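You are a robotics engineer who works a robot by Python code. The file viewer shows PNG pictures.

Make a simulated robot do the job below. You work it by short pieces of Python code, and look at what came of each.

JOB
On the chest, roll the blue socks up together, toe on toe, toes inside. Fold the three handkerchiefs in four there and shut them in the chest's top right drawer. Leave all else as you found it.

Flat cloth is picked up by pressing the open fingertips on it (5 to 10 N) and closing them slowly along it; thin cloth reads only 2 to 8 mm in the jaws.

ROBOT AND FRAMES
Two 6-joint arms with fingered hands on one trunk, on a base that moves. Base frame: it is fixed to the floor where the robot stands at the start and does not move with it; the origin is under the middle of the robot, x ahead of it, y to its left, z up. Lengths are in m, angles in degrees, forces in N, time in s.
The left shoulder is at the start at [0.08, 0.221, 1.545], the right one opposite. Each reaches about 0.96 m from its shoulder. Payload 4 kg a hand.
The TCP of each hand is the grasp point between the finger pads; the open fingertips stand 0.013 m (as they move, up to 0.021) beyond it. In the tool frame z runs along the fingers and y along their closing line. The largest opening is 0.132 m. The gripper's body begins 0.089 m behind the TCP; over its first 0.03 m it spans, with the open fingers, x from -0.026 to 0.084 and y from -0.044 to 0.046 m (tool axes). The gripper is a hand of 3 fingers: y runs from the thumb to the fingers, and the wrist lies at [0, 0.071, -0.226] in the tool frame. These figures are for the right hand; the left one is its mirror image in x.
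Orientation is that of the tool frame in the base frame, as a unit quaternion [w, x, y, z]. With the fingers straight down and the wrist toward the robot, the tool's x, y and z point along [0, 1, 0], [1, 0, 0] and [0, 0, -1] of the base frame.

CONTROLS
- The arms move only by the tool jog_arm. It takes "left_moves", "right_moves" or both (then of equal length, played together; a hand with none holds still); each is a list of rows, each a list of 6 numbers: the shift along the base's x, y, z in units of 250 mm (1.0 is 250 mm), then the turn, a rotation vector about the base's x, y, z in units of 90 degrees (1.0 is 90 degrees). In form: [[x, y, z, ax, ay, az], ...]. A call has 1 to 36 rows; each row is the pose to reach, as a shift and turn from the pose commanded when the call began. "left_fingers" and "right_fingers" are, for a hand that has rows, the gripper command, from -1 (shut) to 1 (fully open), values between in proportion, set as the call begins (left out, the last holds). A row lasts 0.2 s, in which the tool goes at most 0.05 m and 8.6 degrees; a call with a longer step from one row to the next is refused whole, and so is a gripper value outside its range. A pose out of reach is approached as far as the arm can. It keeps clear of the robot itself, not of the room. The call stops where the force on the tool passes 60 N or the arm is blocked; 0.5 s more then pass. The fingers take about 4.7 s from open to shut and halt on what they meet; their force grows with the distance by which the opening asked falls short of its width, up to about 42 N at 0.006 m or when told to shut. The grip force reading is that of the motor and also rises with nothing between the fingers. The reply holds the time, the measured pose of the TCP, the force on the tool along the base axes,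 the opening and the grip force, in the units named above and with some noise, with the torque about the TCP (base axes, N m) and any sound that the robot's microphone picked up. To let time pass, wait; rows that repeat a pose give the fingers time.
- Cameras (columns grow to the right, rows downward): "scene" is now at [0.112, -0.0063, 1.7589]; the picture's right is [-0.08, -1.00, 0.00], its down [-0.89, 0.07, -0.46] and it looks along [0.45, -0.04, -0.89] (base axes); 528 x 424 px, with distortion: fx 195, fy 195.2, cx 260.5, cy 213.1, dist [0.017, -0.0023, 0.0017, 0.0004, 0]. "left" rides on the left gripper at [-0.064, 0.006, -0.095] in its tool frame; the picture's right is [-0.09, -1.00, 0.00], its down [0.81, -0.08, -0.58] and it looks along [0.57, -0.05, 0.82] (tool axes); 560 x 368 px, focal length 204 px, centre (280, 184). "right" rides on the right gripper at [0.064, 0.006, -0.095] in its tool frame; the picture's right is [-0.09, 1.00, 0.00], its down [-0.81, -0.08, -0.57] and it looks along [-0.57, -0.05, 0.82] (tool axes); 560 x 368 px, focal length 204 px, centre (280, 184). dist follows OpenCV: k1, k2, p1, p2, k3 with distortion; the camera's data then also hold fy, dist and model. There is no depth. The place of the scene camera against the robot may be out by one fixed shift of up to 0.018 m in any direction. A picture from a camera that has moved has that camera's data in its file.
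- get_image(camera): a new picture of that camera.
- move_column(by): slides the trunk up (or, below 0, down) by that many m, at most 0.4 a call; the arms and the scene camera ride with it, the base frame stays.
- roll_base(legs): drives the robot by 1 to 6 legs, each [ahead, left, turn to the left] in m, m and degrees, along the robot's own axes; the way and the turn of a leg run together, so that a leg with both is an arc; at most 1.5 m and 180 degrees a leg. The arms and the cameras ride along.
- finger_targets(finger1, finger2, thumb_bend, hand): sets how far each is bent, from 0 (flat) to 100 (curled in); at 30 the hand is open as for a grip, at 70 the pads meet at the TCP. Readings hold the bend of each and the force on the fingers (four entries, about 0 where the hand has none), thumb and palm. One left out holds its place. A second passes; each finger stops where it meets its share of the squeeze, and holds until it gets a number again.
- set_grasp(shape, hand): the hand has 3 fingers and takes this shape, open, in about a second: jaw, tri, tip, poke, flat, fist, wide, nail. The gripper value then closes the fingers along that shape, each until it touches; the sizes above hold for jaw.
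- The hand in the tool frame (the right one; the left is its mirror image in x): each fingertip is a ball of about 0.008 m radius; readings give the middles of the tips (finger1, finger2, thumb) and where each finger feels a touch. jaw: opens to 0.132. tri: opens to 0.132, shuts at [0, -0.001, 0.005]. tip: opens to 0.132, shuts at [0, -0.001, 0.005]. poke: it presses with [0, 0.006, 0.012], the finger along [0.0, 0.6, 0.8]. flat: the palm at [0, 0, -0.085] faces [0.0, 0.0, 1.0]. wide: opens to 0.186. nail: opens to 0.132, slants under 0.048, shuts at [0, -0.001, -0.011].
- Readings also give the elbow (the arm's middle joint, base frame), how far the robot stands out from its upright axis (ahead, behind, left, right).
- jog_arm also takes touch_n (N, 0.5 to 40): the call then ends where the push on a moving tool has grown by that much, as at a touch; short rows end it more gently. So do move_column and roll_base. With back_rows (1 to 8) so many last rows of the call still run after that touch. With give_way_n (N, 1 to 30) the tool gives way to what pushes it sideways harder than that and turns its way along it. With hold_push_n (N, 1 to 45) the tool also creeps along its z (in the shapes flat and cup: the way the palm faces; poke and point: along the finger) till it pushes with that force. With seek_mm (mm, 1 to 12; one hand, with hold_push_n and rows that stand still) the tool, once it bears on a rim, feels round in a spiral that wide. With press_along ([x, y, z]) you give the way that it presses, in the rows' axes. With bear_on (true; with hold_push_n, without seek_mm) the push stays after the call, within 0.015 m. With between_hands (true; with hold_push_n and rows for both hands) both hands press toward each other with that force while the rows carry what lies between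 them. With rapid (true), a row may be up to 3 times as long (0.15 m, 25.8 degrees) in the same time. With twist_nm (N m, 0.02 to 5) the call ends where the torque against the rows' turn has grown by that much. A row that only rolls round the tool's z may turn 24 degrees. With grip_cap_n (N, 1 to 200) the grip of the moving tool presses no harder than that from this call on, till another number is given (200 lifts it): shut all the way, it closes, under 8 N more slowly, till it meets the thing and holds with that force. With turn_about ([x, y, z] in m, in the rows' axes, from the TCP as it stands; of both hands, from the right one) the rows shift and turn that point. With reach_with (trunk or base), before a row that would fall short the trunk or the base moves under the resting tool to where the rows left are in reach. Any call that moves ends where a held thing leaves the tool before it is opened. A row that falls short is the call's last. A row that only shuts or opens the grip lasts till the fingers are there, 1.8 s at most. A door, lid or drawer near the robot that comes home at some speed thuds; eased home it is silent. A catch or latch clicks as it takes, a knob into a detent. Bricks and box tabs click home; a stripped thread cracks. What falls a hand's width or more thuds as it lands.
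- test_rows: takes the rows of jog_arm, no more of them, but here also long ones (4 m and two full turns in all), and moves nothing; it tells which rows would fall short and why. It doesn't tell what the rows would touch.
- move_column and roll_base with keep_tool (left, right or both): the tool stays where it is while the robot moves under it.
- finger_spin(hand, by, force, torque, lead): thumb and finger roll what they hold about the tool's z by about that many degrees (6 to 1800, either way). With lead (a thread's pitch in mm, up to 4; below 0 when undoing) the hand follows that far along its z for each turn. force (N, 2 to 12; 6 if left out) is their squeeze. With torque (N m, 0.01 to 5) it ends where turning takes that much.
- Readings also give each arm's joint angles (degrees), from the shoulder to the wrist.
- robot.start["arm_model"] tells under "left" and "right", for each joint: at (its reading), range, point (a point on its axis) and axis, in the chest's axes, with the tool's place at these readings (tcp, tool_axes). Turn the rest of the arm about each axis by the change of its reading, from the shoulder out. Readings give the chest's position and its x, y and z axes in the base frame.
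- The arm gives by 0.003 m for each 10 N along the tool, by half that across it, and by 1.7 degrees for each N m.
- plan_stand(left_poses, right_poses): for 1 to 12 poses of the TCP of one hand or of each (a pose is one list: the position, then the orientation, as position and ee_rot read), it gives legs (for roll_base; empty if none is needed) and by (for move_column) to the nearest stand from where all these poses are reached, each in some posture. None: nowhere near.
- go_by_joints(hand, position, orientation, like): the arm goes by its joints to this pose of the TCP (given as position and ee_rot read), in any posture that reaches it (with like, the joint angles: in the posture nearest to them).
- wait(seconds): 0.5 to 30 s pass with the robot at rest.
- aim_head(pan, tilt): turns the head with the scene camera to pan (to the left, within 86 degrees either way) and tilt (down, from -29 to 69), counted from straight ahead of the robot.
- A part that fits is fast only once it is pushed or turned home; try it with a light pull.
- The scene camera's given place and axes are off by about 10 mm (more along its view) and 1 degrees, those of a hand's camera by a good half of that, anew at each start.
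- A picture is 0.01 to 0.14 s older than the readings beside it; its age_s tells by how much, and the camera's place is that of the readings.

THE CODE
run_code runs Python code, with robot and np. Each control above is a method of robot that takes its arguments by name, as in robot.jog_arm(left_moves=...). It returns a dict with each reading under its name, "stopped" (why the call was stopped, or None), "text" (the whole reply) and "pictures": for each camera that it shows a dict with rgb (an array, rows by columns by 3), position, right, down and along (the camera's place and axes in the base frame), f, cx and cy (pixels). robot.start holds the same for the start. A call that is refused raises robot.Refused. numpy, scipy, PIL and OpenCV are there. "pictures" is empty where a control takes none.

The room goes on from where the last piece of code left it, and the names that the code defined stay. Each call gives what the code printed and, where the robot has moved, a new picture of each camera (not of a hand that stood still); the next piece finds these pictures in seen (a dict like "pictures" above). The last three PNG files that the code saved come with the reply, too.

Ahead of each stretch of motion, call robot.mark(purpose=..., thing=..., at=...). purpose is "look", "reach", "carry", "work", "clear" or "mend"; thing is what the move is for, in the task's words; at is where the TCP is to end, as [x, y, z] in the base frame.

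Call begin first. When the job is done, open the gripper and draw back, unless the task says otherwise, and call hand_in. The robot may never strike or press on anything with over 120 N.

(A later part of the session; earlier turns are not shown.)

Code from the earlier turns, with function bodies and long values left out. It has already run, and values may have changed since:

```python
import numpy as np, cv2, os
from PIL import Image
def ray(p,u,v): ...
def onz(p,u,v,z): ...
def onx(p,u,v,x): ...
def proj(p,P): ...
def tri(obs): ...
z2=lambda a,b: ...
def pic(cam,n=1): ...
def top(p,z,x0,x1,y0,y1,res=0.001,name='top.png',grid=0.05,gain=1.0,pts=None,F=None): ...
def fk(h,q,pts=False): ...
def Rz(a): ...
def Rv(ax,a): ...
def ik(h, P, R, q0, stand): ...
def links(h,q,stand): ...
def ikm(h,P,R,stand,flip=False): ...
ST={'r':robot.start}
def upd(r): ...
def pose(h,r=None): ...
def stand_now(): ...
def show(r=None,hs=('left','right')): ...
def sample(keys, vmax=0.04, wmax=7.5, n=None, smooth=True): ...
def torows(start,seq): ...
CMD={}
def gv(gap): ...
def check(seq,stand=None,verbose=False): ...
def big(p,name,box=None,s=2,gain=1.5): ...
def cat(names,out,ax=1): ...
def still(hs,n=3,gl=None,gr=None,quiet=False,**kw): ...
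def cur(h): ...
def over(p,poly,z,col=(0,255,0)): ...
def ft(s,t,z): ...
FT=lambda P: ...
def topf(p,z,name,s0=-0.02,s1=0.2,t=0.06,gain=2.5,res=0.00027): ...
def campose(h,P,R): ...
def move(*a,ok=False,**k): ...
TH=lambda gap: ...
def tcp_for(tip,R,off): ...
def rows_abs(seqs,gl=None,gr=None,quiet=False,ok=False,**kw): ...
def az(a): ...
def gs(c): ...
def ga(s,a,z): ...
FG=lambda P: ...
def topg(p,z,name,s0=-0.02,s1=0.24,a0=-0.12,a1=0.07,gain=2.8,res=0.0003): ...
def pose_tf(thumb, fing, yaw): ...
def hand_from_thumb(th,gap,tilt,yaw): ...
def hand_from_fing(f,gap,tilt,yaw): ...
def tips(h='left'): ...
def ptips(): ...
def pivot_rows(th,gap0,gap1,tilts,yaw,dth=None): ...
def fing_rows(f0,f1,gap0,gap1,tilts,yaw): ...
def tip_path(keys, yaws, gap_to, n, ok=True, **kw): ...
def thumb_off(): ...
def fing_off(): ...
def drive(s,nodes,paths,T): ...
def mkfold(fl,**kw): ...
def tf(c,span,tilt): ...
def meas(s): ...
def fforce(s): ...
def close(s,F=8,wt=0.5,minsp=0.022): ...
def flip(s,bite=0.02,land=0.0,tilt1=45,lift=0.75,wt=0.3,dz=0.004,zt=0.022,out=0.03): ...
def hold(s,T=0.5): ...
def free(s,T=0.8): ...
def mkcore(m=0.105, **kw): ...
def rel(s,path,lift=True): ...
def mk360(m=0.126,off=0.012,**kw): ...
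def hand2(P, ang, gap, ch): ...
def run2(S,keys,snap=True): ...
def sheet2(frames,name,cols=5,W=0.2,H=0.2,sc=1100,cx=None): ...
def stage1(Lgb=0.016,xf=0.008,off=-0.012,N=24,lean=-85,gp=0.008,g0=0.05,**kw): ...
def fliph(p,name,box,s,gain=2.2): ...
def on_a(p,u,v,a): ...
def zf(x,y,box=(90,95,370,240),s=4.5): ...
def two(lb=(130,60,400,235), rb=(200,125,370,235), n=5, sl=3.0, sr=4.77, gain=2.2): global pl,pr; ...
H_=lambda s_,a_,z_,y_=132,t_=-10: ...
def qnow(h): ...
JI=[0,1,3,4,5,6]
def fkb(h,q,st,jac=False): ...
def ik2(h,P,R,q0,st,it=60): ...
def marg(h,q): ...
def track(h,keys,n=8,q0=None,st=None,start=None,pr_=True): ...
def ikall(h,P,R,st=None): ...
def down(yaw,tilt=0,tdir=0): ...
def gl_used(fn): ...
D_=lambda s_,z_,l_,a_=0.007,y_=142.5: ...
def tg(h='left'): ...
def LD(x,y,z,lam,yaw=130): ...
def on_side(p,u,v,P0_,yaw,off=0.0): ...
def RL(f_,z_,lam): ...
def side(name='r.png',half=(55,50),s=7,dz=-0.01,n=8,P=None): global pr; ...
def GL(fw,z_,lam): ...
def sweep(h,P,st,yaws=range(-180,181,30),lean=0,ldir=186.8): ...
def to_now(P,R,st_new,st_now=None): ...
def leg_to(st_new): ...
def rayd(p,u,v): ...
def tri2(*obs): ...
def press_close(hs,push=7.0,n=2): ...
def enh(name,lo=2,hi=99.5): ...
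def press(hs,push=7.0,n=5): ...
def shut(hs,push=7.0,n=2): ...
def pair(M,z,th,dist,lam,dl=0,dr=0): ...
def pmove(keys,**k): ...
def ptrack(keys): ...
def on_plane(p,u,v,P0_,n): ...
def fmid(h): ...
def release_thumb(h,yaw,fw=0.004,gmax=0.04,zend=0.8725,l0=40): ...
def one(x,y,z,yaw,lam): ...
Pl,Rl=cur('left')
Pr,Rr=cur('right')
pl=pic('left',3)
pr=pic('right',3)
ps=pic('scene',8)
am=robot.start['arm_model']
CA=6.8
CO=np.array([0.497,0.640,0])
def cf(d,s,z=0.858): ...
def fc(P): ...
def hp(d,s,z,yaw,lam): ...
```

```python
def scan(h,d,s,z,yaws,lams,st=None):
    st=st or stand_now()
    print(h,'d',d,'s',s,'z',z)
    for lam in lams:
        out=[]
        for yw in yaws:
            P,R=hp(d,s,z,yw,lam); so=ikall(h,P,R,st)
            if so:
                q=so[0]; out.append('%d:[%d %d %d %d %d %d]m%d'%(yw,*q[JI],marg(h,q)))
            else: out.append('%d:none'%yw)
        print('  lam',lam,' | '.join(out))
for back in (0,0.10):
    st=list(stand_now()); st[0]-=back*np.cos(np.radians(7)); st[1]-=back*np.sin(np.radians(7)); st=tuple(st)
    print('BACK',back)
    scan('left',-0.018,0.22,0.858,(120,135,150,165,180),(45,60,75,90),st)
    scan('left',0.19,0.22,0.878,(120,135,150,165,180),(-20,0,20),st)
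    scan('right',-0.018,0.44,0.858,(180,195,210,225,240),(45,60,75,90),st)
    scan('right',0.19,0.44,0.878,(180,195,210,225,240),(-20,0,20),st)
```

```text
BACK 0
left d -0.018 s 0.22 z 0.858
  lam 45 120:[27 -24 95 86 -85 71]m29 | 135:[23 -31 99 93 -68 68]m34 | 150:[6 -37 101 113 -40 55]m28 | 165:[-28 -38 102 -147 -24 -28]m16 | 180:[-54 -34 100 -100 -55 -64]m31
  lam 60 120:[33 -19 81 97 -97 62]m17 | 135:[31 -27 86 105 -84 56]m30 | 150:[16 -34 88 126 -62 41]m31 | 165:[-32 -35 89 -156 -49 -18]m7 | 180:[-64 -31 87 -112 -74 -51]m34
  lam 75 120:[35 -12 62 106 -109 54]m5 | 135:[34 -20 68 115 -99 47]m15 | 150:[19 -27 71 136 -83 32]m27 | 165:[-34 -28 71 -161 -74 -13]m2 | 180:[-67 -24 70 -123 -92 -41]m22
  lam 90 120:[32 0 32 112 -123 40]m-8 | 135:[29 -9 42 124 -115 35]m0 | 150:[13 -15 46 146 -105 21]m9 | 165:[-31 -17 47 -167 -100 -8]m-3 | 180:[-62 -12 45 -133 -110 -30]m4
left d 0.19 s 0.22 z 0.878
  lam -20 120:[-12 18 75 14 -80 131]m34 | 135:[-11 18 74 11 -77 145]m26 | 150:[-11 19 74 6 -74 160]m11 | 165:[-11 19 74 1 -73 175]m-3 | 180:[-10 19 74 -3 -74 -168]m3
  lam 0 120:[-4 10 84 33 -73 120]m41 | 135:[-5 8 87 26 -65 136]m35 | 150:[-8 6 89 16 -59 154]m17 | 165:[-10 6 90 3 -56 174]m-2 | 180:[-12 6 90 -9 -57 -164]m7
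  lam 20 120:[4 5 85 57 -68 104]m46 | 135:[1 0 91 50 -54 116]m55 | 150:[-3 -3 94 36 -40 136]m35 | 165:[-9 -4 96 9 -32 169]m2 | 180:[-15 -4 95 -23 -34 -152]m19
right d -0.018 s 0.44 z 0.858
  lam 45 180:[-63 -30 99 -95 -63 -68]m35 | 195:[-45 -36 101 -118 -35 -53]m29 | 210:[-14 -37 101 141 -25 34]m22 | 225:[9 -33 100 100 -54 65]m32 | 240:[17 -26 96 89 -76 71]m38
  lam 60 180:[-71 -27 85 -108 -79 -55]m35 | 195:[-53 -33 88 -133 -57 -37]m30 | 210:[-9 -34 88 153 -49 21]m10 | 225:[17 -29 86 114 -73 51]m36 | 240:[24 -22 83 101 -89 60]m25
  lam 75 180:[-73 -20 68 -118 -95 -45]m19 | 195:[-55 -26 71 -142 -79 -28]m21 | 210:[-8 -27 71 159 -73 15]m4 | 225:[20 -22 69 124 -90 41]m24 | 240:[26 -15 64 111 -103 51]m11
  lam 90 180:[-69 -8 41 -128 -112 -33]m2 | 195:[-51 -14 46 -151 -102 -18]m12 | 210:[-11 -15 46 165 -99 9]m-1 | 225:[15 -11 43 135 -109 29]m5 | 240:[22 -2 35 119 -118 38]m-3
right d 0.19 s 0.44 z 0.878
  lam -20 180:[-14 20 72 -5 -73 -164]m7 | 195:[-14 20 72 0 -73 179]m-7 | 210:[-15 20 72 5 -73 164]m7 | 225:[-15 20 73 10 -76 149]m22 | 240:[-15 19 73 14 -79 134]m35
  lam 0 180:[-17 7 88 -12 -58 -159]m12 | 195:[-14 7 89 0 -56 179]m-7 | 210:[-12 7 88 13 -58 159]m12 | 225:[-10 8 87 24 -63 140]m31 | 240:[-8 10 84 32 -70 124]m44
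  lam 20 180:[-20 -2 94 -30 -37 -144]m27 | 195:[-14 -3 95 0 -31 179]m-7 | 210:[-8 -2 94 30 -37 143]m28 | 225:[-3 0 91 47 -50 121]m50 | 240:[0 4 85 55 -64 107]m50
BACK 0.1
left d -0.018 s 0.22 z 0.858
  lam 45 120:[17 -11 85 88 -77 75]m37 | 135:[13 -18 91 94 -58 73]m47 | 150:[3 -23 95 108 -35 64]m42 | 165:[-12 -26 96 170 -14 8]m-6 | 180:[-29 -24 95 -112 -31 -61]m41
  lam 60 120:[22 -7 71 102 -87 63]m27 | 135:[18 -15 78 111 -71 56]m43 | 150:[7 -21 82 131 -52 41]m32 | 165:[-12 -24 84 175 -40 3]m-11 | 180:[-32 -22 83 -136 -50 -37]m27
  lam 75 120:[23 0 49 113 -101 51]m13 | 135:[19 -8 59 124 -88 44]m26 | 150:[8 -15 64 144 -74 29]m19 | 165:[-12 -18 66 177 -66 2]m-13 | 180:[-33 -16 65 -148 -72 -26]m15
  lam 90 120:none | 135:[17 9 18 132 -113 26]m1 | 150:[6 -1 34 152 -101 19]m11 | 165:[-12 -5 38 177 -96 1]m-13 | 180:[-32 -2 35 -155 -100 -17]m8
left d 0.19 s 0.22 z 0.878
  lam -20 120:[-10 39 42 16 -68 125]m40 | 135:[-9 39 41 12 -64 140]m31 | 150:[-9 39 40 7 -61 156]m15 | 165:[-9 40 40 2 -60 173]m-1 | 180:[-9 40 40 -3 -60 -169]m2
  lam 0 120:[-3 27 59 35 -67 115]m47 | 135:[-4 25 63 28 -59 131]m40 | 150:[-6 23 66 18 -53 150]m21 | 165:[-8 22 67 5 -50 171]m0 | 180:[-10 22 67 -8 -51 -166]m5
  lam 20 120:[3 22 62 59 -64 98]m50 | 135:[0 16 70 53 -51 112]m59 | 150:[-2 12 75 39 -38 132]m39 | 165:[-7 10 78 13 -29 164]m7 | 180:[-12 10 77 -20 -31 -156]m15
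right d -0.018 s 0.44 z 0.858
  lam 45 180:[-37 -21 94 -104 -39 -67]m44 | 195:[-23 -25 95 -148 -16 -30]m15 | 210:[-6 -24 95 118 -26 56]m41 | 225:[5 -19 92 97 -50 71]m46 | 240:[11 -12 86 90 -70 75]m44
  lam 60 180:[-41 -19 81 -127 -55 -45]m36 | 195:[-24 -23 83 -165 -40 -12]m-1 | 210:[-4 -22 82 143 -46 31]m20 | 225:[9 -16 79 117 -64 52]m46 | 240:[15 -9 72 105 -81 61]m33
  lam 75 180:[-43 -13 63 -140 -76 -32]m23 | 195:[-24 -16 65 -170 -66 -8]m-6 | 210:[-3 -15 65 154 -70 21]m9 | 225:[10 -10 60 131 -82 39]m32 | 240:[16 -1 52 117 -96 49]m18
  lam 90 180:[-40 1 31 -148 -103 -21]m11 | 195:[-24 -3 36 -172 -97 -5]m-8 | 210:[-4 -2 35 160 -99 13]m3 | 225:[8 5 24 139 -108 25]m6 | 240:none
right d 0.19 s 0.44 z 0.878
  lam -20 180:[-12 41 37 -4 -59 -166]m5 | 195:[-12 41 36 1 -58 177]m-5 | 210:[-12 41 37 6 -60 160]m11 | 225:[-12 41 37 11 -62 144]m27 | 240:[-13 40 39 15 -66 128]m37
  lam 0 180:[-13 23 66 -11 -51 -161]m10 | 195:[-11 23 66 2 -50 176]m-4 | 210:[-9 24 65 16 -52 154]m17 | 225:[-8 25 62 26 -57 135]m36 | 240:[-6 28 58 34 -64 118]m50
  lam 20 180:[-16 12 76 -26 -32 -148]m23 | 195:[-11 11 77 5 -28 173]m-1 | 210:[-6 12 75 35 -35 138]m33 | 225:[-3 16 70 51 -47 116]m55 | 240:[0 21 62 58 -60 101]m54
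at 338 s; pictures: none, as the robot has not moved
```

```python
robot.mark(purpose='mend',thing='white handkerchief',at=[0.626,0.372,0.878])
r=move([(np.array([0.632,0.38,0.925]),down(96)),(np.array([0.626,0.373,0.897]),down(94))],
       [(np.array([0.625,0.24,0.94]),down(163)),(np.array([0.615,0.235,0.92]),down(170))],gl=0.028,gr=0.045)
pl=pic('left',3); pr=pic('right',3)
print(np.round(tips('left'),4))
top(pl,0.862,0.56,0.76,0.26,0.46,0.0003,'a.png',0.02,2.2); top(pr,0.862,0.56,0.76,0.26,0.46,0.0003,'b.png',0.02,2.2); cat(['a.png','b.png'],'t.png')
big(pl,'l.png',(150,50,460,300),3.5,2.2); fliph(pr,'r.png',(150,150,450,368),3.5,2.2)
```

```text
t 339.3 stopped None stand [0.1717, 0.2496, 7.0] 1.4703
  left [0.6259 0.3724 0.8976] yaw 94 z [-0.   -0.01 -1.  ] F [-0.5, 0.0, 0.4] gap 0.0277 gf 0.1 ff [0.1, 0.0, 0.0, 0.0, 0.0, 0.0] q [-11.8, 3.1, 0.0, 97.5, 39.9, -92.5, 103.4]
  right [0.6147 0.2349 0.92  ] yaw 170 z [-0.  0. -1.] F [-0.3, 0.0, 0.6] gap 0.0448 gf 0.2 ff [0.0, 0.0, 0.0, 0.1, 0.0, 0.0] q [-30.4, -5.8, 0.0, 111.0, -28.7, -77.1, -133.6]
[[0.636  0.393  0.8932]
 [0.613  0.3904 0.8938]
 [0.6276 0.3524 0.8956]]
at 339 s; pictures: scene, right, left, t.png, l.png, r.png
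```

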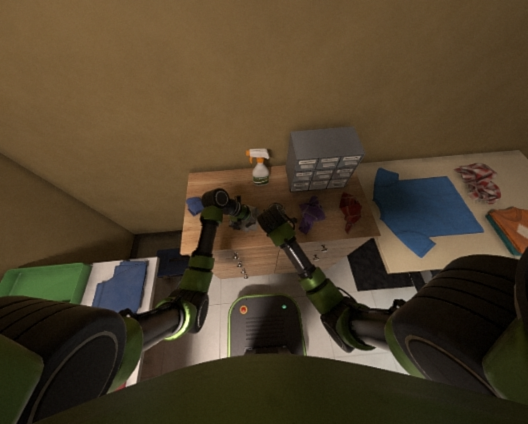

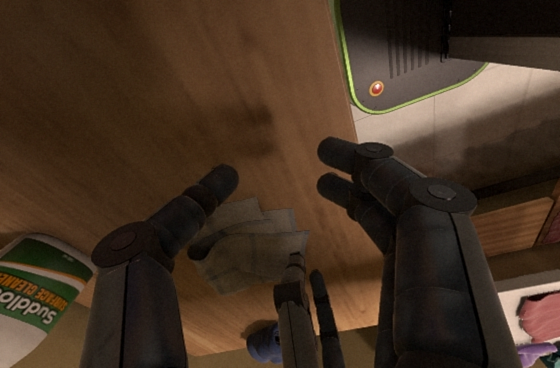

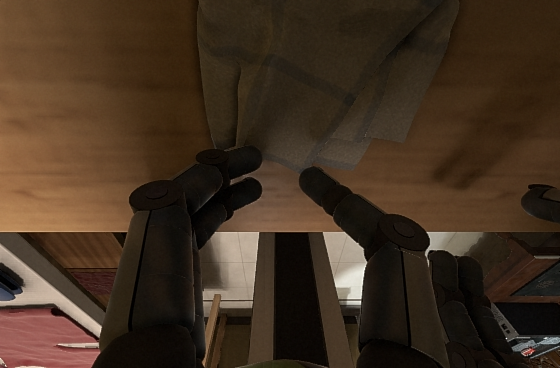

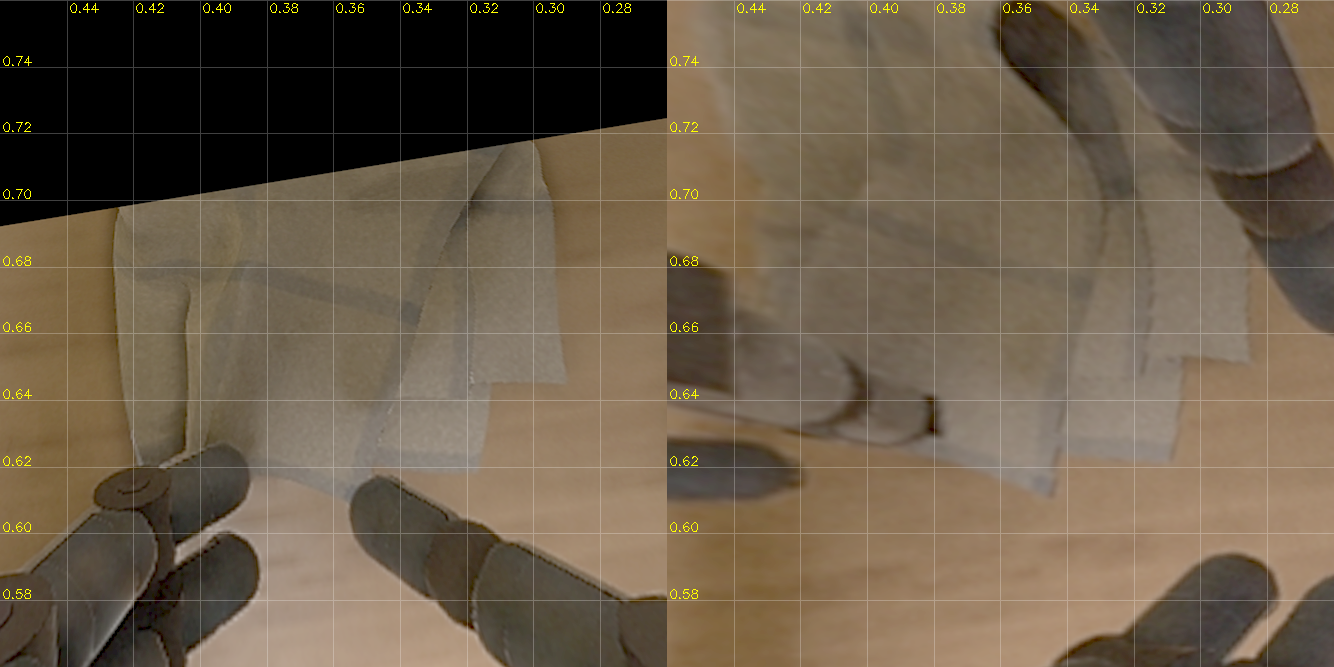

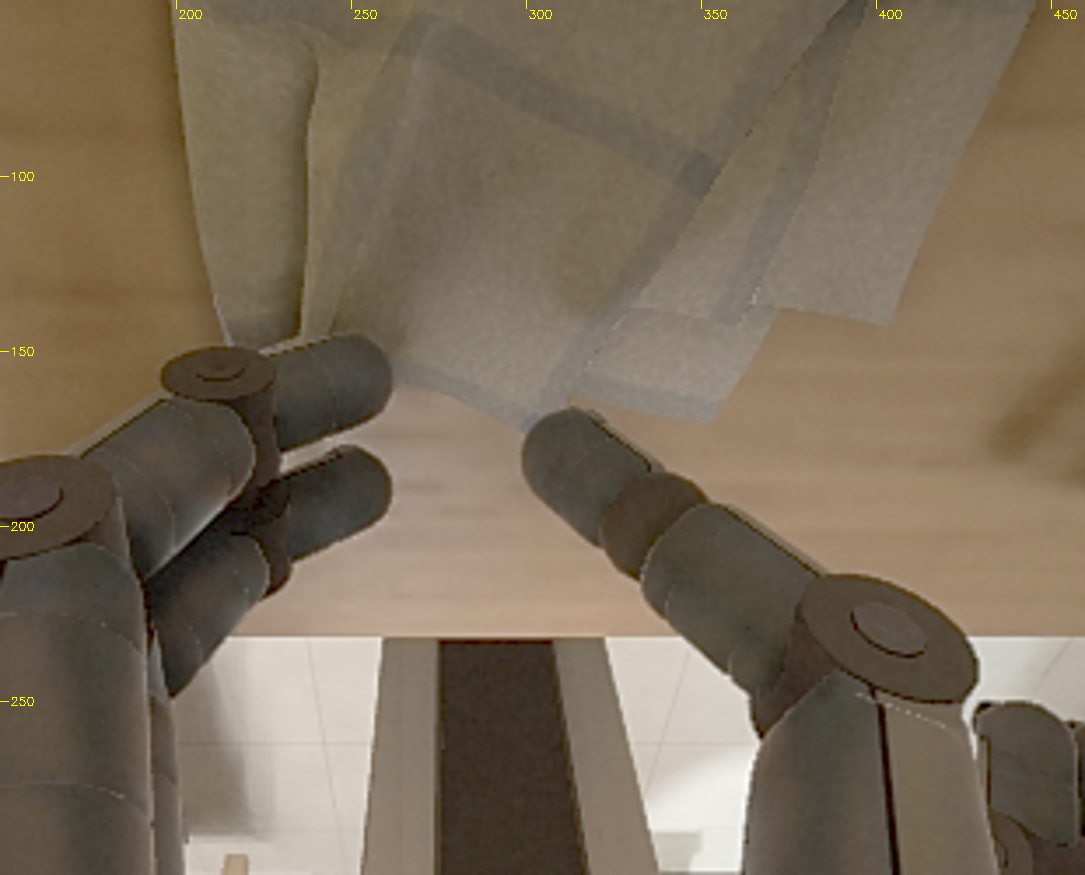

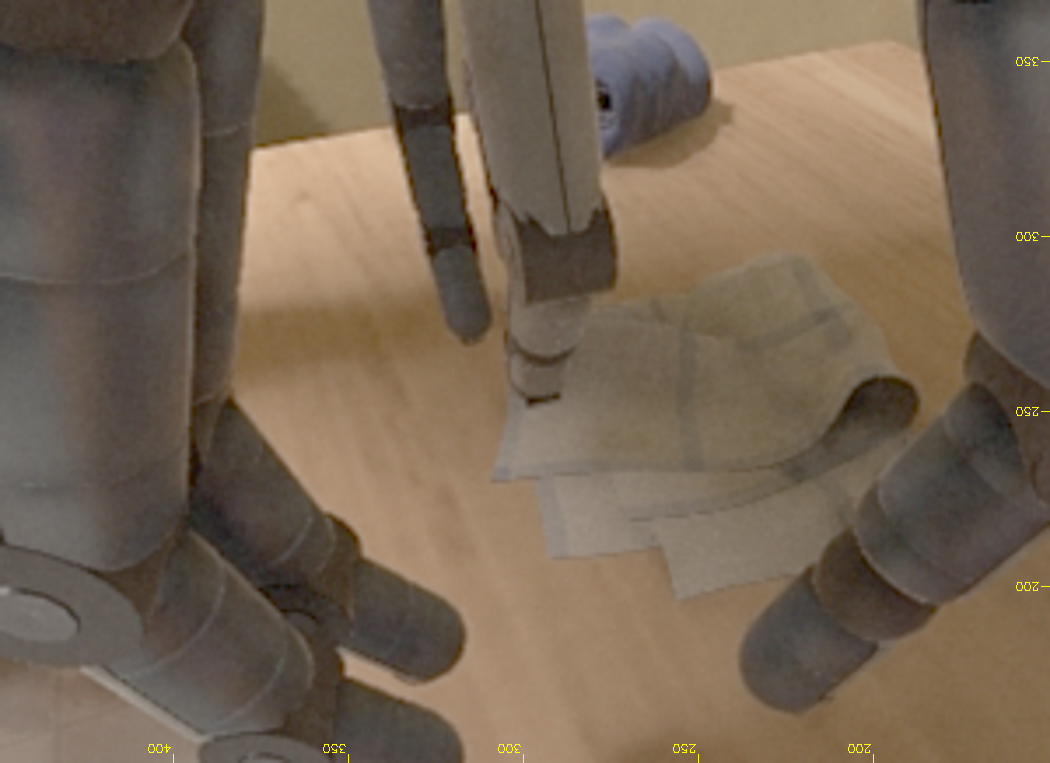

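```python
robot.mark(purpose='mend',thing='white handkerchief',at=[0.629,0.373,0.877])
r=move([(np.array([0.629,0.3735,0.877]),down(94))],None,vmax=0.012,quiet=True)
press(['left'],4.5,4)
r=shut(['left'],4.5,2)
P,R=cur('left')
r=move([(P+[-0.004,0.008,0.035],R)],None,vmax=0.012)
pl=pic('left',3); pr=pic('right',3)
big(pl,'l.png',(150,50,460,300),3.5,2.2); fliph(pr,'r.png',(150,150,450,368),3.5,2.2)
```

```text
pressed {'left': (0.876, 4.7)}
t 343.9 stopped None stand [0.1718, 0.2496, 7.0] 1.4703
  left [0.63   0.3732 0.8755] yaw 94 z [ 0.   -0.01 -1.  ] F [0.0, 0.0, 1.5] gap 0.0 gf 20.2 ff [0.0, 0.0, 0.0, 0.0, 0.0, 0.0] q [-11.7, 3.4, 0.0, 93.5, 39.8, -89.5, 100.8]
t 345.2 stopped None stand [0.1717, 0.2496, 7.0] 1.4703
  left [0.6253 0.3813 0.9098] yaw 94 z [ 0.   -0.01 -1.  ] F [-0.5, -0.1, -0.3] gap 0.0 gf 20.0 ff [0.0, 0.0, 0.0, 0.0, 0.0, 0.0] q [-10.6, 2.9, 0.0, 99.8, 40.1, -94.7, 103.8]
at 345 s; pictures: scene, left, l.png, r.png
```

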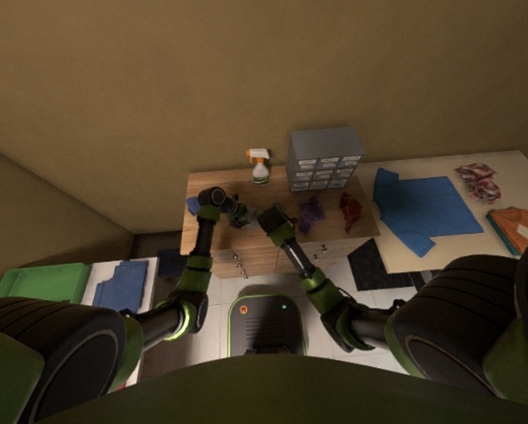

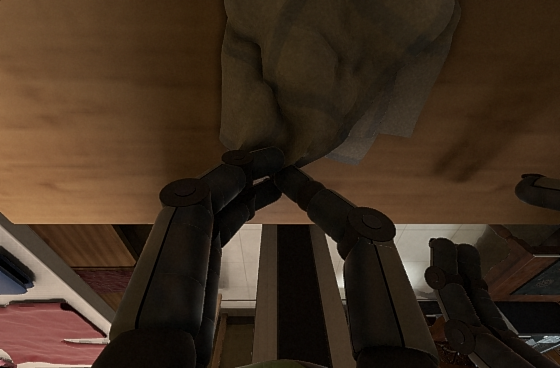

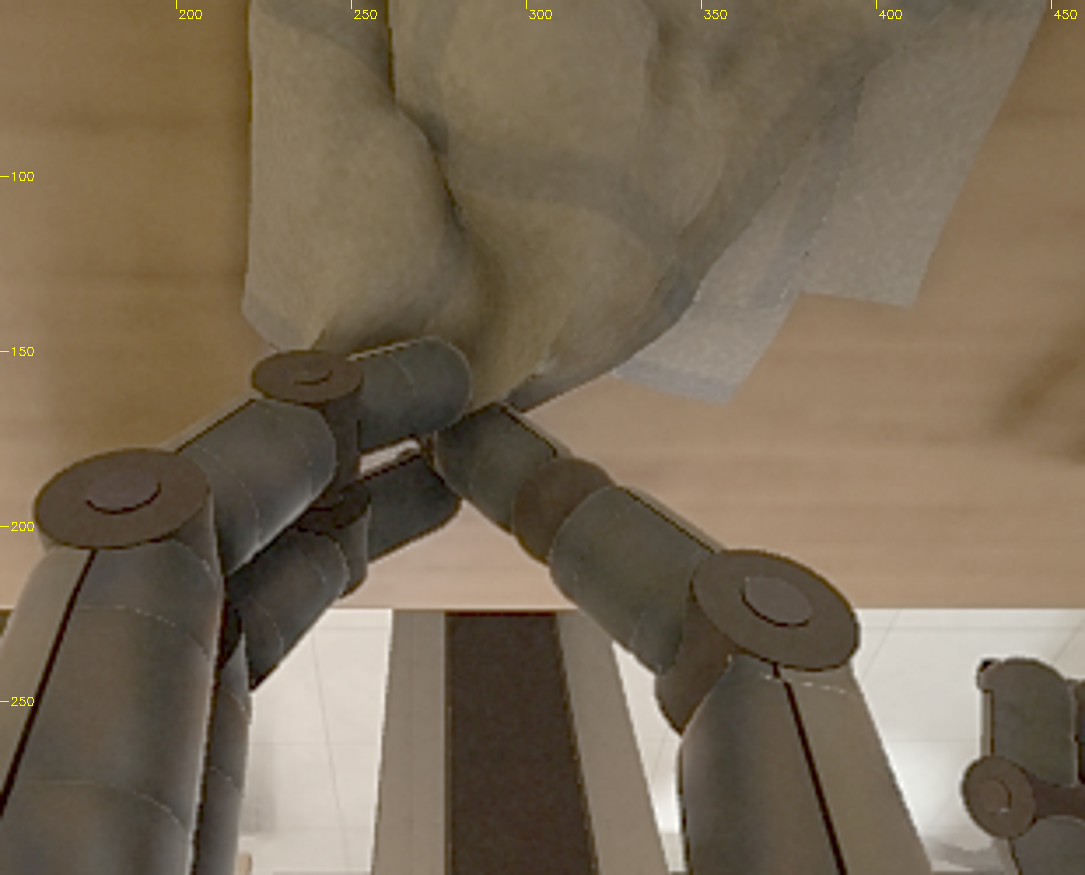

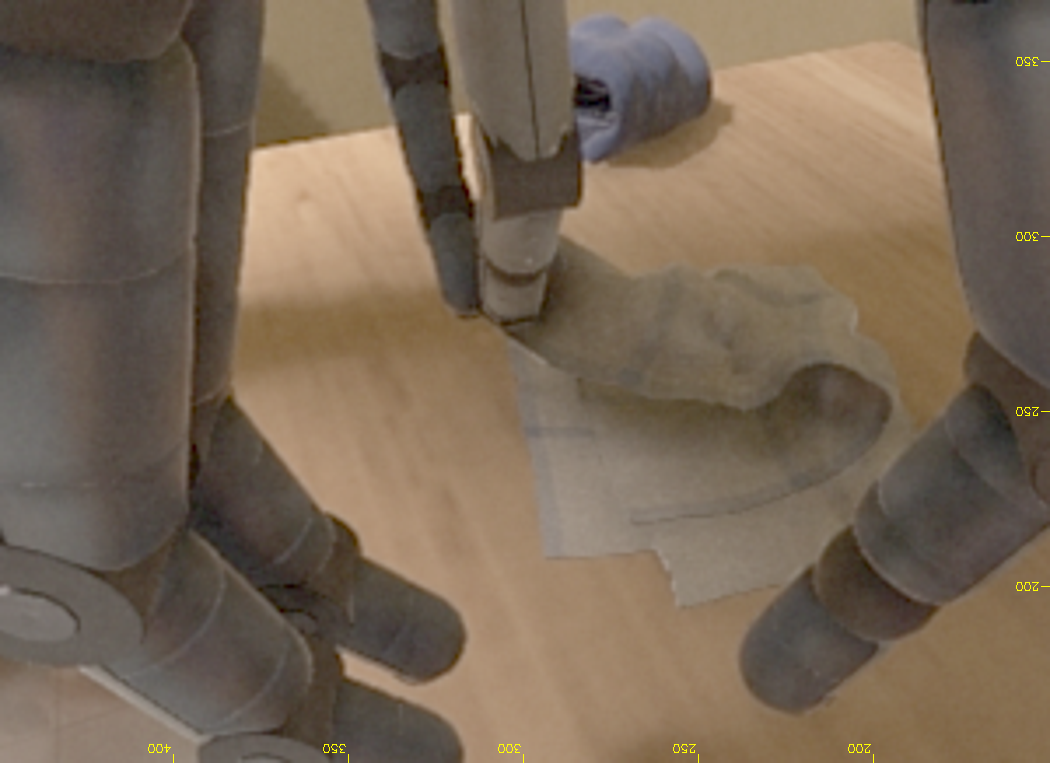

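```python
robot.mark(purpose='mend',thing='white handkerchief',at=[0.60,0.47,0.945])
k1=hand_from_thumb([0.630,0.305,0.900],0.045,10,172); k2=hand_from_thumb([0.637,0.322,0.882],0.045,10,172); k3=hand_from_thumb([0.637,0.322,0.8705],0.045,10,172)
r=move([(np.array([0.62,0.41,0.94]),down(96)),(np.array([0.612,0.445,0.95]),down(98)),(np.array([0.606,0.465,0.945]),down(100))],[k1,k2,k3],vmax=0.022)
pl=pic('left',3); pr=pic('right',3)
big(pl,'l.png',None,2,2.2); fliph(pr,'r.png',(100,100,450,368),3,2.2)
```

```text
t 347.2 stopped None stand [0.1717, 0.2496, 7.0] 1.4703
  left [0.6056 0.4652 0.9444] yaw 100 z [ 0. -0. -1.] F [-0.5, -0.2, 0.0] gap 0.0 gf 20.0 ff [0.0, 0.1, 0.1, 0.0, 0.0, 0.1] q [1.6, 0.2, 0.0, 108.8, 41.4, -103.4, 103.4]
  right [0.6068 0.3262 0.8805] yaw 172 z [-0.17  0.03 -0.98] F [-0.3, 0.3, 1.3] gap 0.0451 gf 0.1 ff [0.0, 0.0, 0.0, 0.0, 0.0, 0.1] q [-36.9, 5.4, 0.0, 93.5, -23.5, -79.7, -127.9]
at 348 s; pictures: scene, right, left, l.png, r.png
```

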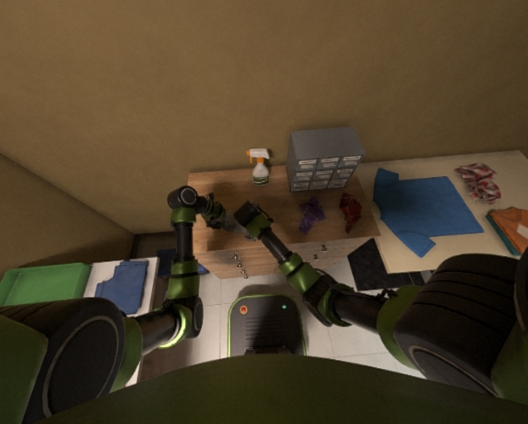

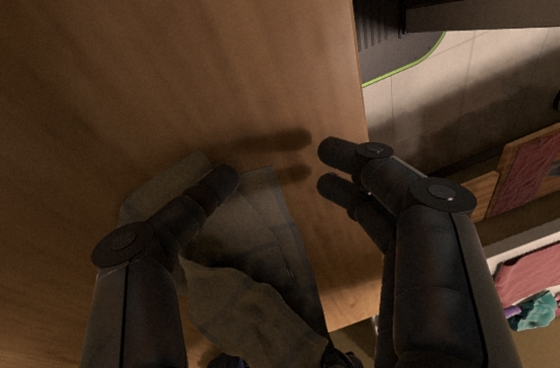

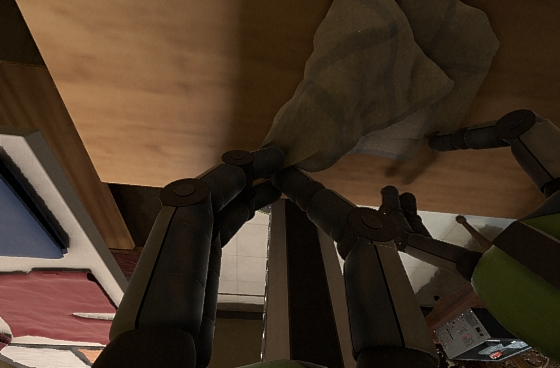

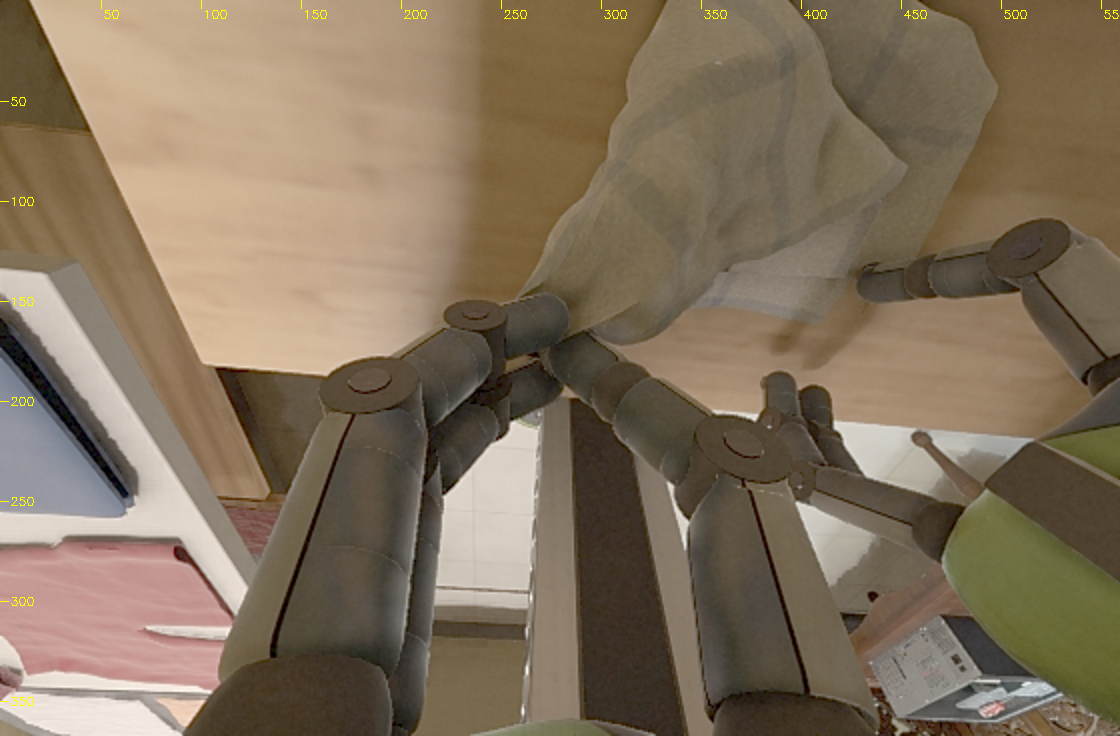

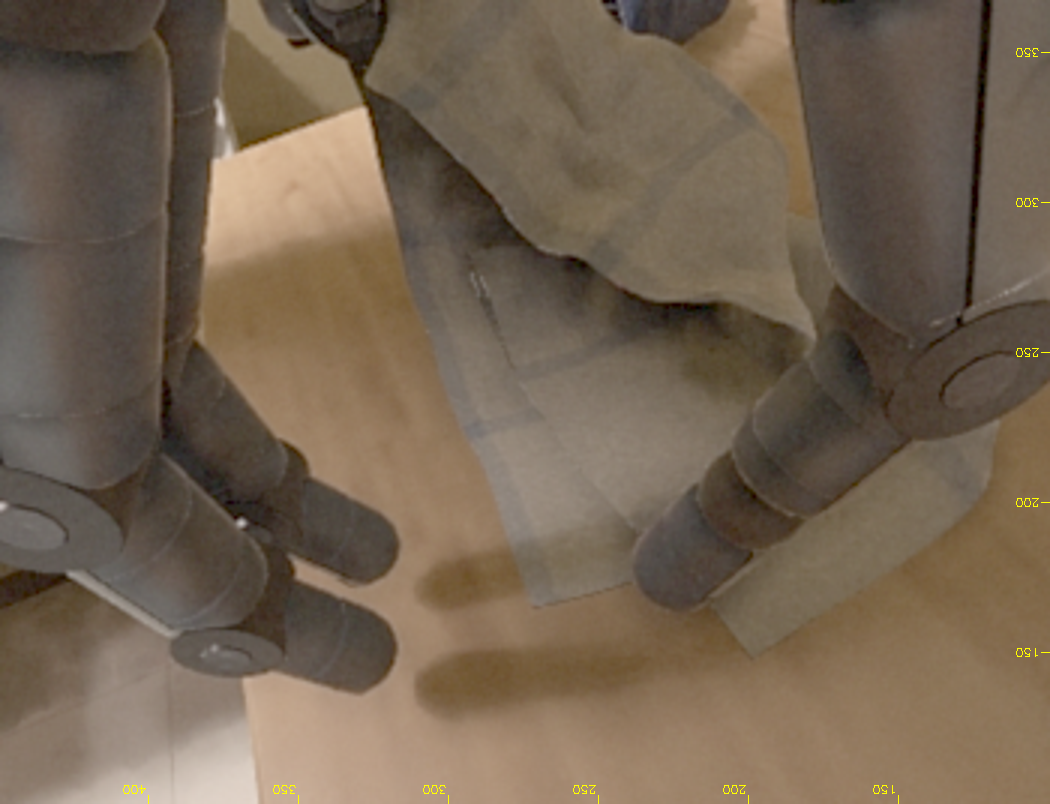

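```python
print(np.round(tips('right'),4))
top(pl,0.862,0.56,0.80,0.26,0.50,0.00035,'a.png',0.02,2.2,pts=tips('right')); top(pr,0.862,0.56,0.80,0.26,0.50,0.00035,'b.png',0.02,2.2,pts=tips('right')); cat(['a.png','b.png'],'t.png')
big(pr,'r.png',(170,130,320,250),7,2.2); enh('r.png',20)
```

```text
[[0.575  0.3191 0.8815]
 [0.5783 0.342  0.8805]
 [0.636  0.3217 0.8705]]
at 348 s; pictures: t.png, r.png
```

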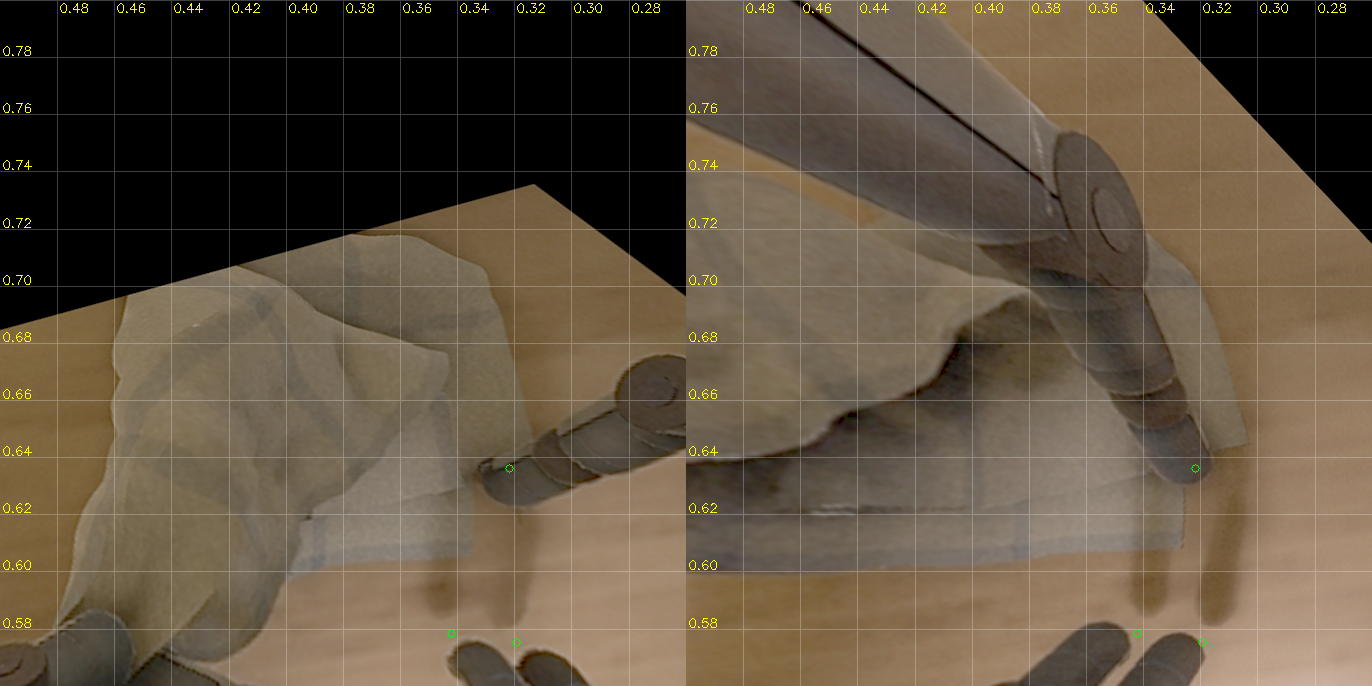

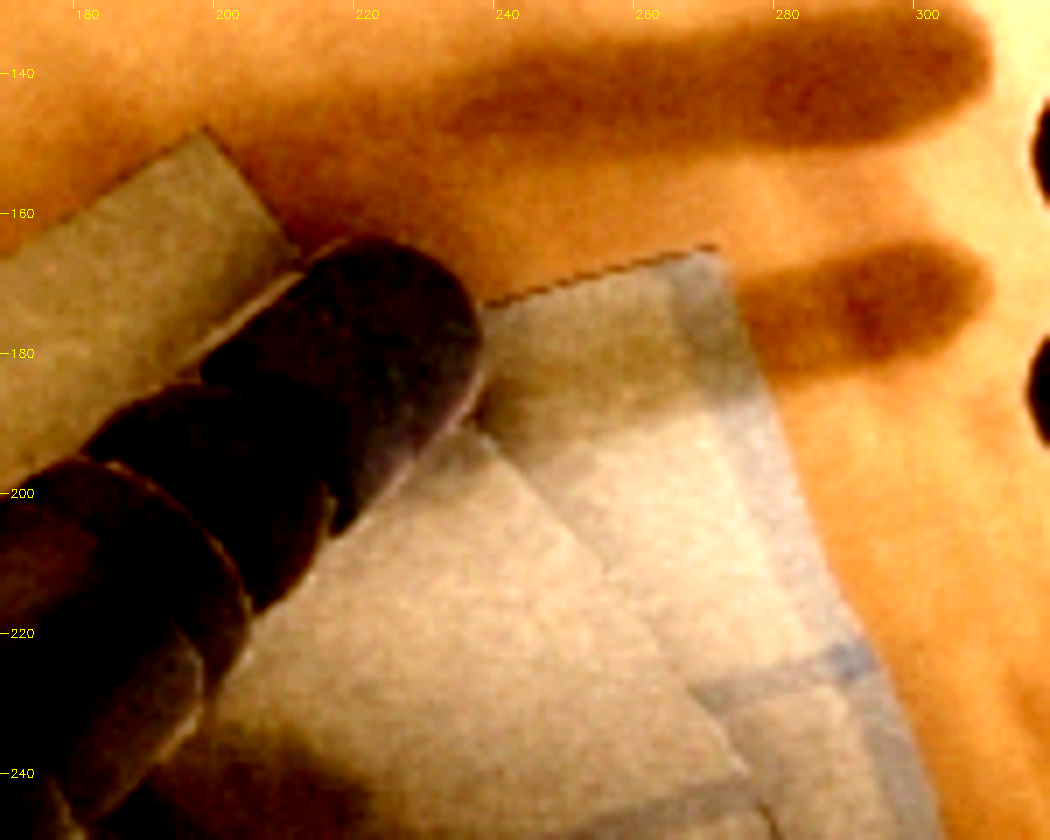

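```python
def edge_fit(p,z=0.860,s0=0.1,s1=0.6,show_=False):
    # find the chest's front edge as strongest colour step along d
    g_=p['rgb'].astype(np.float32); out=[]
    for s in np.arange(s0,s1,0.01):
        ds=np.arange(-0.025,0.025,0.0005)
        P=np.array([cf(d,s,z) for d in ds]); uv=proj(p,P).astype(np.float32)
        dep=(P-np.array(p['position']))@np.array(p['along'])
        if dep.min()<0.02 or uv.min()<2 or uv[:,0].max()>g_.shape[1]-3 or uv[:,1].max()>g_.shape[0]-3: continue
        c=cv2.remap(g_,uv[:,0][None],uv[:,1][None],cv2.INTER_LINEAR)[0]
        w=(c[:,0]-c[:,2])/(c.sum(1)+10); w=np.convolve(w,np.ones(3)/3,'same'); dw=w[4:]-w[:-4]
        k=np.argmax(dw[3:-3])+3
        if w[-15:-3].mean()>0.14 and dw[k]>0.04: out.append((round(s,2),round(ds[k+2],4)))
    return out
for z in (0.858,0.862):
    print(z,'L',edge_fit(pl,z)); print(z,'R',edge_fit(pr,z))
```

```text
0.858 L [(np.float64(0.1), np.float64(-0.019)), (np.float64(0.11), np.float64(0.018)), (np.float64(0.12), np.float64(-0.009)), (np.float64(0.14), np.float64(-0.0145)), (np.float64(0.16), np.float64(-0.0115)), (np.float64(0.17), np.float64(0.0175)), (np.float64(0.18), np.float64(-0.011)), (np.float64(0.19), np.float64(-0.0025)), (np.float64(0.22), np.float64(-0.0075)), (np.float64(0.23), np.float64(-0.014)), (np.float64(0.24), np.float64(-0.0225)), (np.float64(0.25), np.float64(0.022)), (np.float64(0.26), np.float64(0.016)), (np.float64(0.27), np.float64(0.0105)), (np.float64(0.28), np.float64(0.0045)), (np.float64(0.29), np.float64(0.0085)), (np.float64(0.3), np.float64(0.0085)), (np.float64(0.31), np.float64(0.009)), (np.float64(0.32), np.float64(0.008)), (np.float64(0.33), np.float64(-0.0185)), (np.float64(0.34), np.float64(0.012)), (np.float64(0.35), np.float64(0.001)), (np.float64(0.36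), np.float64(0.008)), (np.float64(0.37), np.float64(-0.0185)), (np.float64(0.38), np.float64(0.0115)), (np.float64(0.39), np.float64(0.012)), (np.float64(0.4), np.float64(0.0125)), (np.float64(0.41), np.float64(0.0125)), (np.float64(0.42), np.float64(0.001)), (np.float64(0.43), np.float64(-0.003)), (np.float64(0.44), np.float64(-0.009)), (np.float64(0.45), np.float64(-0.0155)), (np.float64(0.46), np.float64(0.0145)), (np.float64(0.47), np.float64(0.0145)), (np.float64(0.48), np.float64(0.015)), (np.float64(0.49), np.float64(0.0155)), (np.float64(0.5), np.float64(0.013)), (np.float64(0.51), np.float64(0.0095)), (np.float64(0.52), np.float64(0.007)), (np.float64(0.53), np.float64(0.0045))]
0.858 R [(np.float64(0.1), np.float64(0.0075)), (np.float64(0.11), np.float64(-0.0065)), (np.float64(0.12), np.float64(-0.0065)), (np.float64(0.13), np.float64(-0.007)), (np.float64(0.14), np.float64(0.009)), (np.float64(0.15), np.float64(-0.008)), (np.float64(0.16), np.float64(-0.008)), (np.float64(0.17), np.float64(-0.0085)), (np.float64(0.18), np.float64(0.0055)), (np.float64(0.19), np.float64(-0.009)), (np.float64(0.2), np.float64(0.0125)), (np.float64(0.21), np.float64(-0.0055)), (np.float64(0.22), np.float64(0.018)), (np.float64(0.23), np.float64(0.0005)), (np.float64(0.24), np.float64(0.005)), (np.float64(0.25), np.float64(-0.0215)), (np.float64(0.26), np.float64(0.0165)), (np.float64(0.27), np.float64(0.018)), (np.float64(0.28), np.float64(0.0175)), (np.float64(0.29), np.float64(0.016)), (np.float64(0.3), np.float64(0.0115)), (np.float64(0.31), np.float64(0.0075)), (np.float64(0.32), np.float64(0.0085)), (np.float64(0.33), np.float64(0.009)), (np.float64(0.34), np.float64(0.0095)), (np.float64(0.35), np.float64(0.009)), (np.float64(0.36), np.float64(0.0095)), (np.float64(0.37),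 np.float64(-0.012))]
0.862 L [(np.float64(0.1), np.float64(0.018)), (np.float64(0.11), np.float64(-0.01)), (np.float64(0.12), np.float64(0.0065)), (np.float64(0.16), np.float64(-0.0075)), (np.float64(0.17), np.float64(0.0205)), (np.float64(0.19), np.float64(0.001)), (np.float64(0.2), np.float64(0.015)), (np.float64(0.21), np.float64(0.008)), (np.float64(0.22), np.float64(0.001)), (np.float64(0.23), np.float64(-0.014)), (np.float64(0.26), np.float64(0.0185)), (np.float64(0.27), np.float64(0.013)), (np.float64(0.28), np.float64(0.007)), (np.float64(0.29), np.float64(0.012)), (np.float64(0.3), np.float64(-0.0115)), (np.float64(0.31), np.float64(0.012)), (np.float64(0.32), np.float64(0.0115)), (np.float64(0.34), np.float64(0.0115)), (np.float64(0.35), np.float64(0.0005)), (np.float64(0.36), np.float64(-0.0095)), (np.float64(0.37), np.float64(-0.0185)), (np.float64(0.38), np.float64(0.015)), (np.float64(0.39), np.float64(0.015)), (np.float64(0.4), np.float64(0.0155)), (np.float64(0.41), np.float64(0.0155)), (np.float64(0.42), np.float64(0.002)), (np.float64(0.43), np.float64(-0.003)), (np.float64(0.44), np.float64(-0.0095)), (np.float64(0.45), np.float64(-0.016)), (np.float64(0.46), np.float64(0.017)), (np.float64(0.47), np.float64(0.018)), (np.float64(0.48), np.float64(0.0185)), (np.float64(0.49), np.float64(0.0165)), (np.float64(0.5), np.float64(0.0135)), (np.float64(0.51), np.float64(0.011)), (np.float64(0.52), np.float64(0.008)), (np.float64(0.53), np.float64(0.006))]
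0.862 R [(np.float64(0.1), np.float64(0.011)), (np.float64(0.11), np.float64(0.0095)), (np.float64(0.12), np.float64(0.009)), (np.float64(0.13), np.float64(-0.0045)), (np.float64(0.14), np.float64(-0.0045)), (np.float64(0.15), np.float64(0.011)), (np.float64(0.16), np.float64(-0.0055)), (np.float64(0.17), np.float64(-0.006)), (np.float64(0.18), np.float64(-0.0055)), (np.float64(0.19), np.float64(0.008)), (np.float64(0.2), np.float64(0.0155)), (np.float64(0.21), np.float64(0.015)), (np.float64(0.22), np.float64(0.0185)), (np.float64(0.23), np.float64(0.0215)), (np.float64(0.24), np.float64(0.0055)), (np.float64(0.25), np.float64(-0.0205)), (np.float64(0.26), np.float64(-0.018)), (np.float64(0.27), np.float64(0.016)), (np.float64(0.28), np.float64(0.0185)), (np.float64(0.29), np.float64(0.019)), (np.float64(0.3), np.float64(0.0095)), (np.float64(0.31), np.float64(0.019)), (np.float64(0.32), np.float64(0.0095)), (np.float64(0.33), np.float64(0.011)), (np.float64(0.34), np.float64(0.0115)), (np.float64(0.35), np.float64(0.011)), (np.float64(0.36), np.float64(0.011)), (np.float64(0.37), np.float64(0.011))]
at 348 s; pictures: none, as the robot has not moved
```

```python
def ctop(p,z,d0,d1,s0,s1,res=0.0005,name='t.png',grid=0.02,gain=2.2,pts=None):
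    ds=np.arange(d1,d0,-res); ss=np.arange(s0,s1,res)
    D,S=np.meshgrid(ds,ss,indexing='ij')
    P=CO+D.reshape(-1,1)*az(CA)-S.reshape(-1,1)*az(CA+90)+np.array([0,0,z])
    uv=proj(p,P).astype(np.float32)
    dep=(P-np.array(p['position']))@np.array(p['along']); uv[dep<0.01]=-10
    im=cv2.remap(p['rgb'],uv[:,0].reshape(D.shape),uv[:,1].reshape(D.shape),cv2.INTER_CUBIC)
    im=np.clip(255*(im/255.)**(1/gain),0,255).astype(np.uint8).copy(); ov=im.copy()
    for d in np.arange(np.ceil(d0/grid)*grid,d1,grid):
        r_=int(round((d1-d)/res)); cv2.line(ov,(0,r_),(im.shape[1],r_),(255,255,255),1)
        for I in (im,ov): cv2.putText(I,'%.2f'%d,(2,r_-2),0,0.38,(255,255,0),1)
    for s in np.arange(np.ceil(s0/grid)*grid,s1,grid):
        c=int(round((s-s0)/res)); cv2.line(ov,(c,0),(c,im.shape[0]),(255,255,255),1)
        for I in (im,ov): cv2.putText(I,('%.2f'%s)[1:] if s>0 else '%.2f'%s,(c+2,12),0,0.38,(255,255,0),1)
    im=cv2.addWeighted(im,0.8,ov,0.2,0)
    if pts is not None:
        for q in pts:
            d,s=fc(q); cv2.circle(im,(int((s-s0)/res),int((d1-d)/res)),4,(0,255,0),1)
    Image.fromarray(im).save(name)
ctop(pl,0.860,-0.04,0.12,-0.02,0.60,0.0005,'a.png'); ctop(pr,0.860,-0.04,0.12,-0.02,0.60,0.0005,'b.png'); cat(['a.png','b.png'],'t.png',0)
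```

```text
at 348 s; pictures: t.png
```

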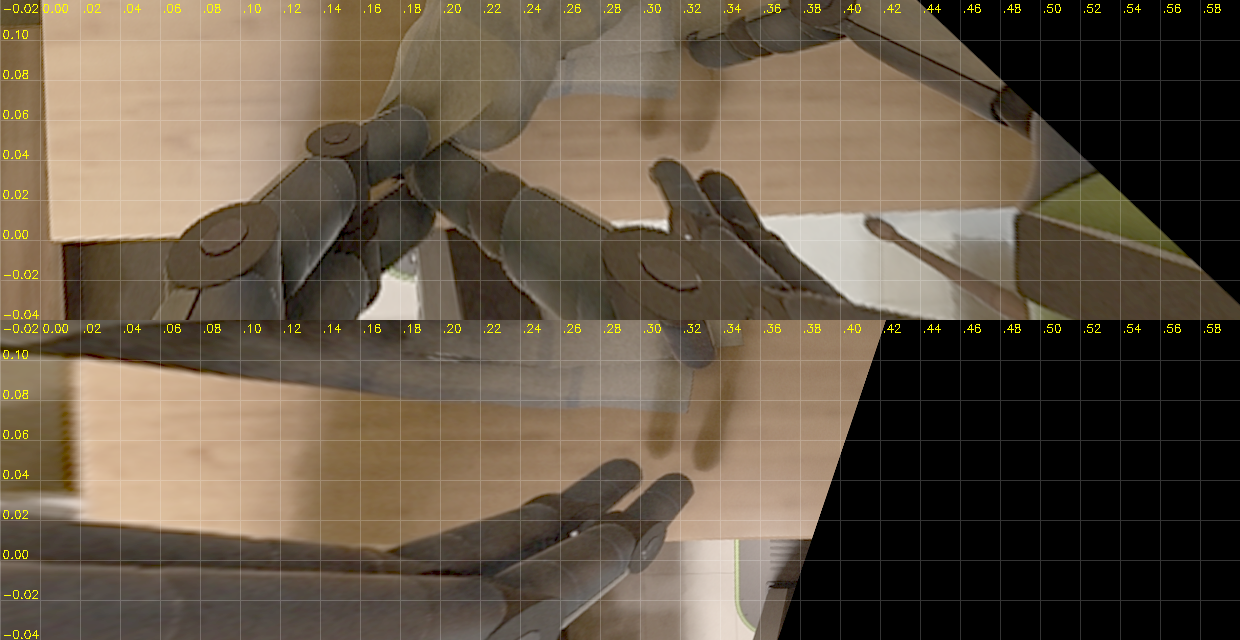

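```python
CA=8.3
robot.mark(purpose='mend',thing='white handkerchief',at=list(cf(-0.025,0.415,0.88)))
k1=hand_from_thumb([0.637,0.330,0.880],0.045,10,174); k2=hand_from_thumb([0.639,0.341,0.878],0.045,10,176); k3=hand_from_thumb([0.639,0.342,0.8695],0.045,10,176)
r=move(None,[k1,k2,k3],vmax=0.012,quiet=True)
press(['right'],4.5,3)
th=tips('right')[2]; print(th,fc(th))
Pr,Rr=cur('right'); zc=(Pr+Rr@np.array([0,-(0.045/2+0.0088),0.0043]))[2]
kr=[hand_from_thumb(cf(0.055,0.375,zc),0.045,10,180),hand_from_thumb(cf(0.007,0.415,zc),0.045,10,184)]
kl=[(cf(0.05,0.23,0.94),down(104)),(cf(0.015,0.262,0.935),down(108))]
r=move(kl,kr,vmax=0.02)
pl=pic('left',3); pr=pic('right',3)
ctop(pl,0.861,-0.08,0.18,0.20,0.50,0.00045,'a.png',pts=tips('right')); ctop(pr,0.861,-0.08,0.18,0.20,0.50,0.00045,'b.png',pts=tips('right')); cat(['a.png','b.png'],'t.png')
fliph(pr,'r.png',(100,100,450,368),3,2.2)
```

```text
pressed {'right': (0.8811, 4.8)}
[0.6387 0.3419 0.8713] [0.0971 0.3154]
t 351.5 stopped None stand [0.1717, 0.2496, 7.0] 1.4703
  left [0.5488 0.3834 0.9342] yaw 108 z [ 0.  0. -1.] F [-0.2, -0.6, -0.4] gap 0.0 gf 20.8 ff [0.1, 0.0, 0.0, 0.1, 0.0, 0.0] q [-12.3, -10.5, 0.0, 117.8, 36.0, -89.0, 118.4]
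  right [0.5345 0.229  0.8816] yaw -176 z [-0.17 -0.01 -0.99] F [1.1, 1.9, 5.4] gap 0.0451 gf 0.0 ff [0.0, 0.0, 0.0, 0.0, 0.0, 0.1] q [-31.9, -13.3, 0.0, 112.9, -17.0, -74.3, -144.5]
at 352 s; pictures: scene, right, left, t.png, r.png
```

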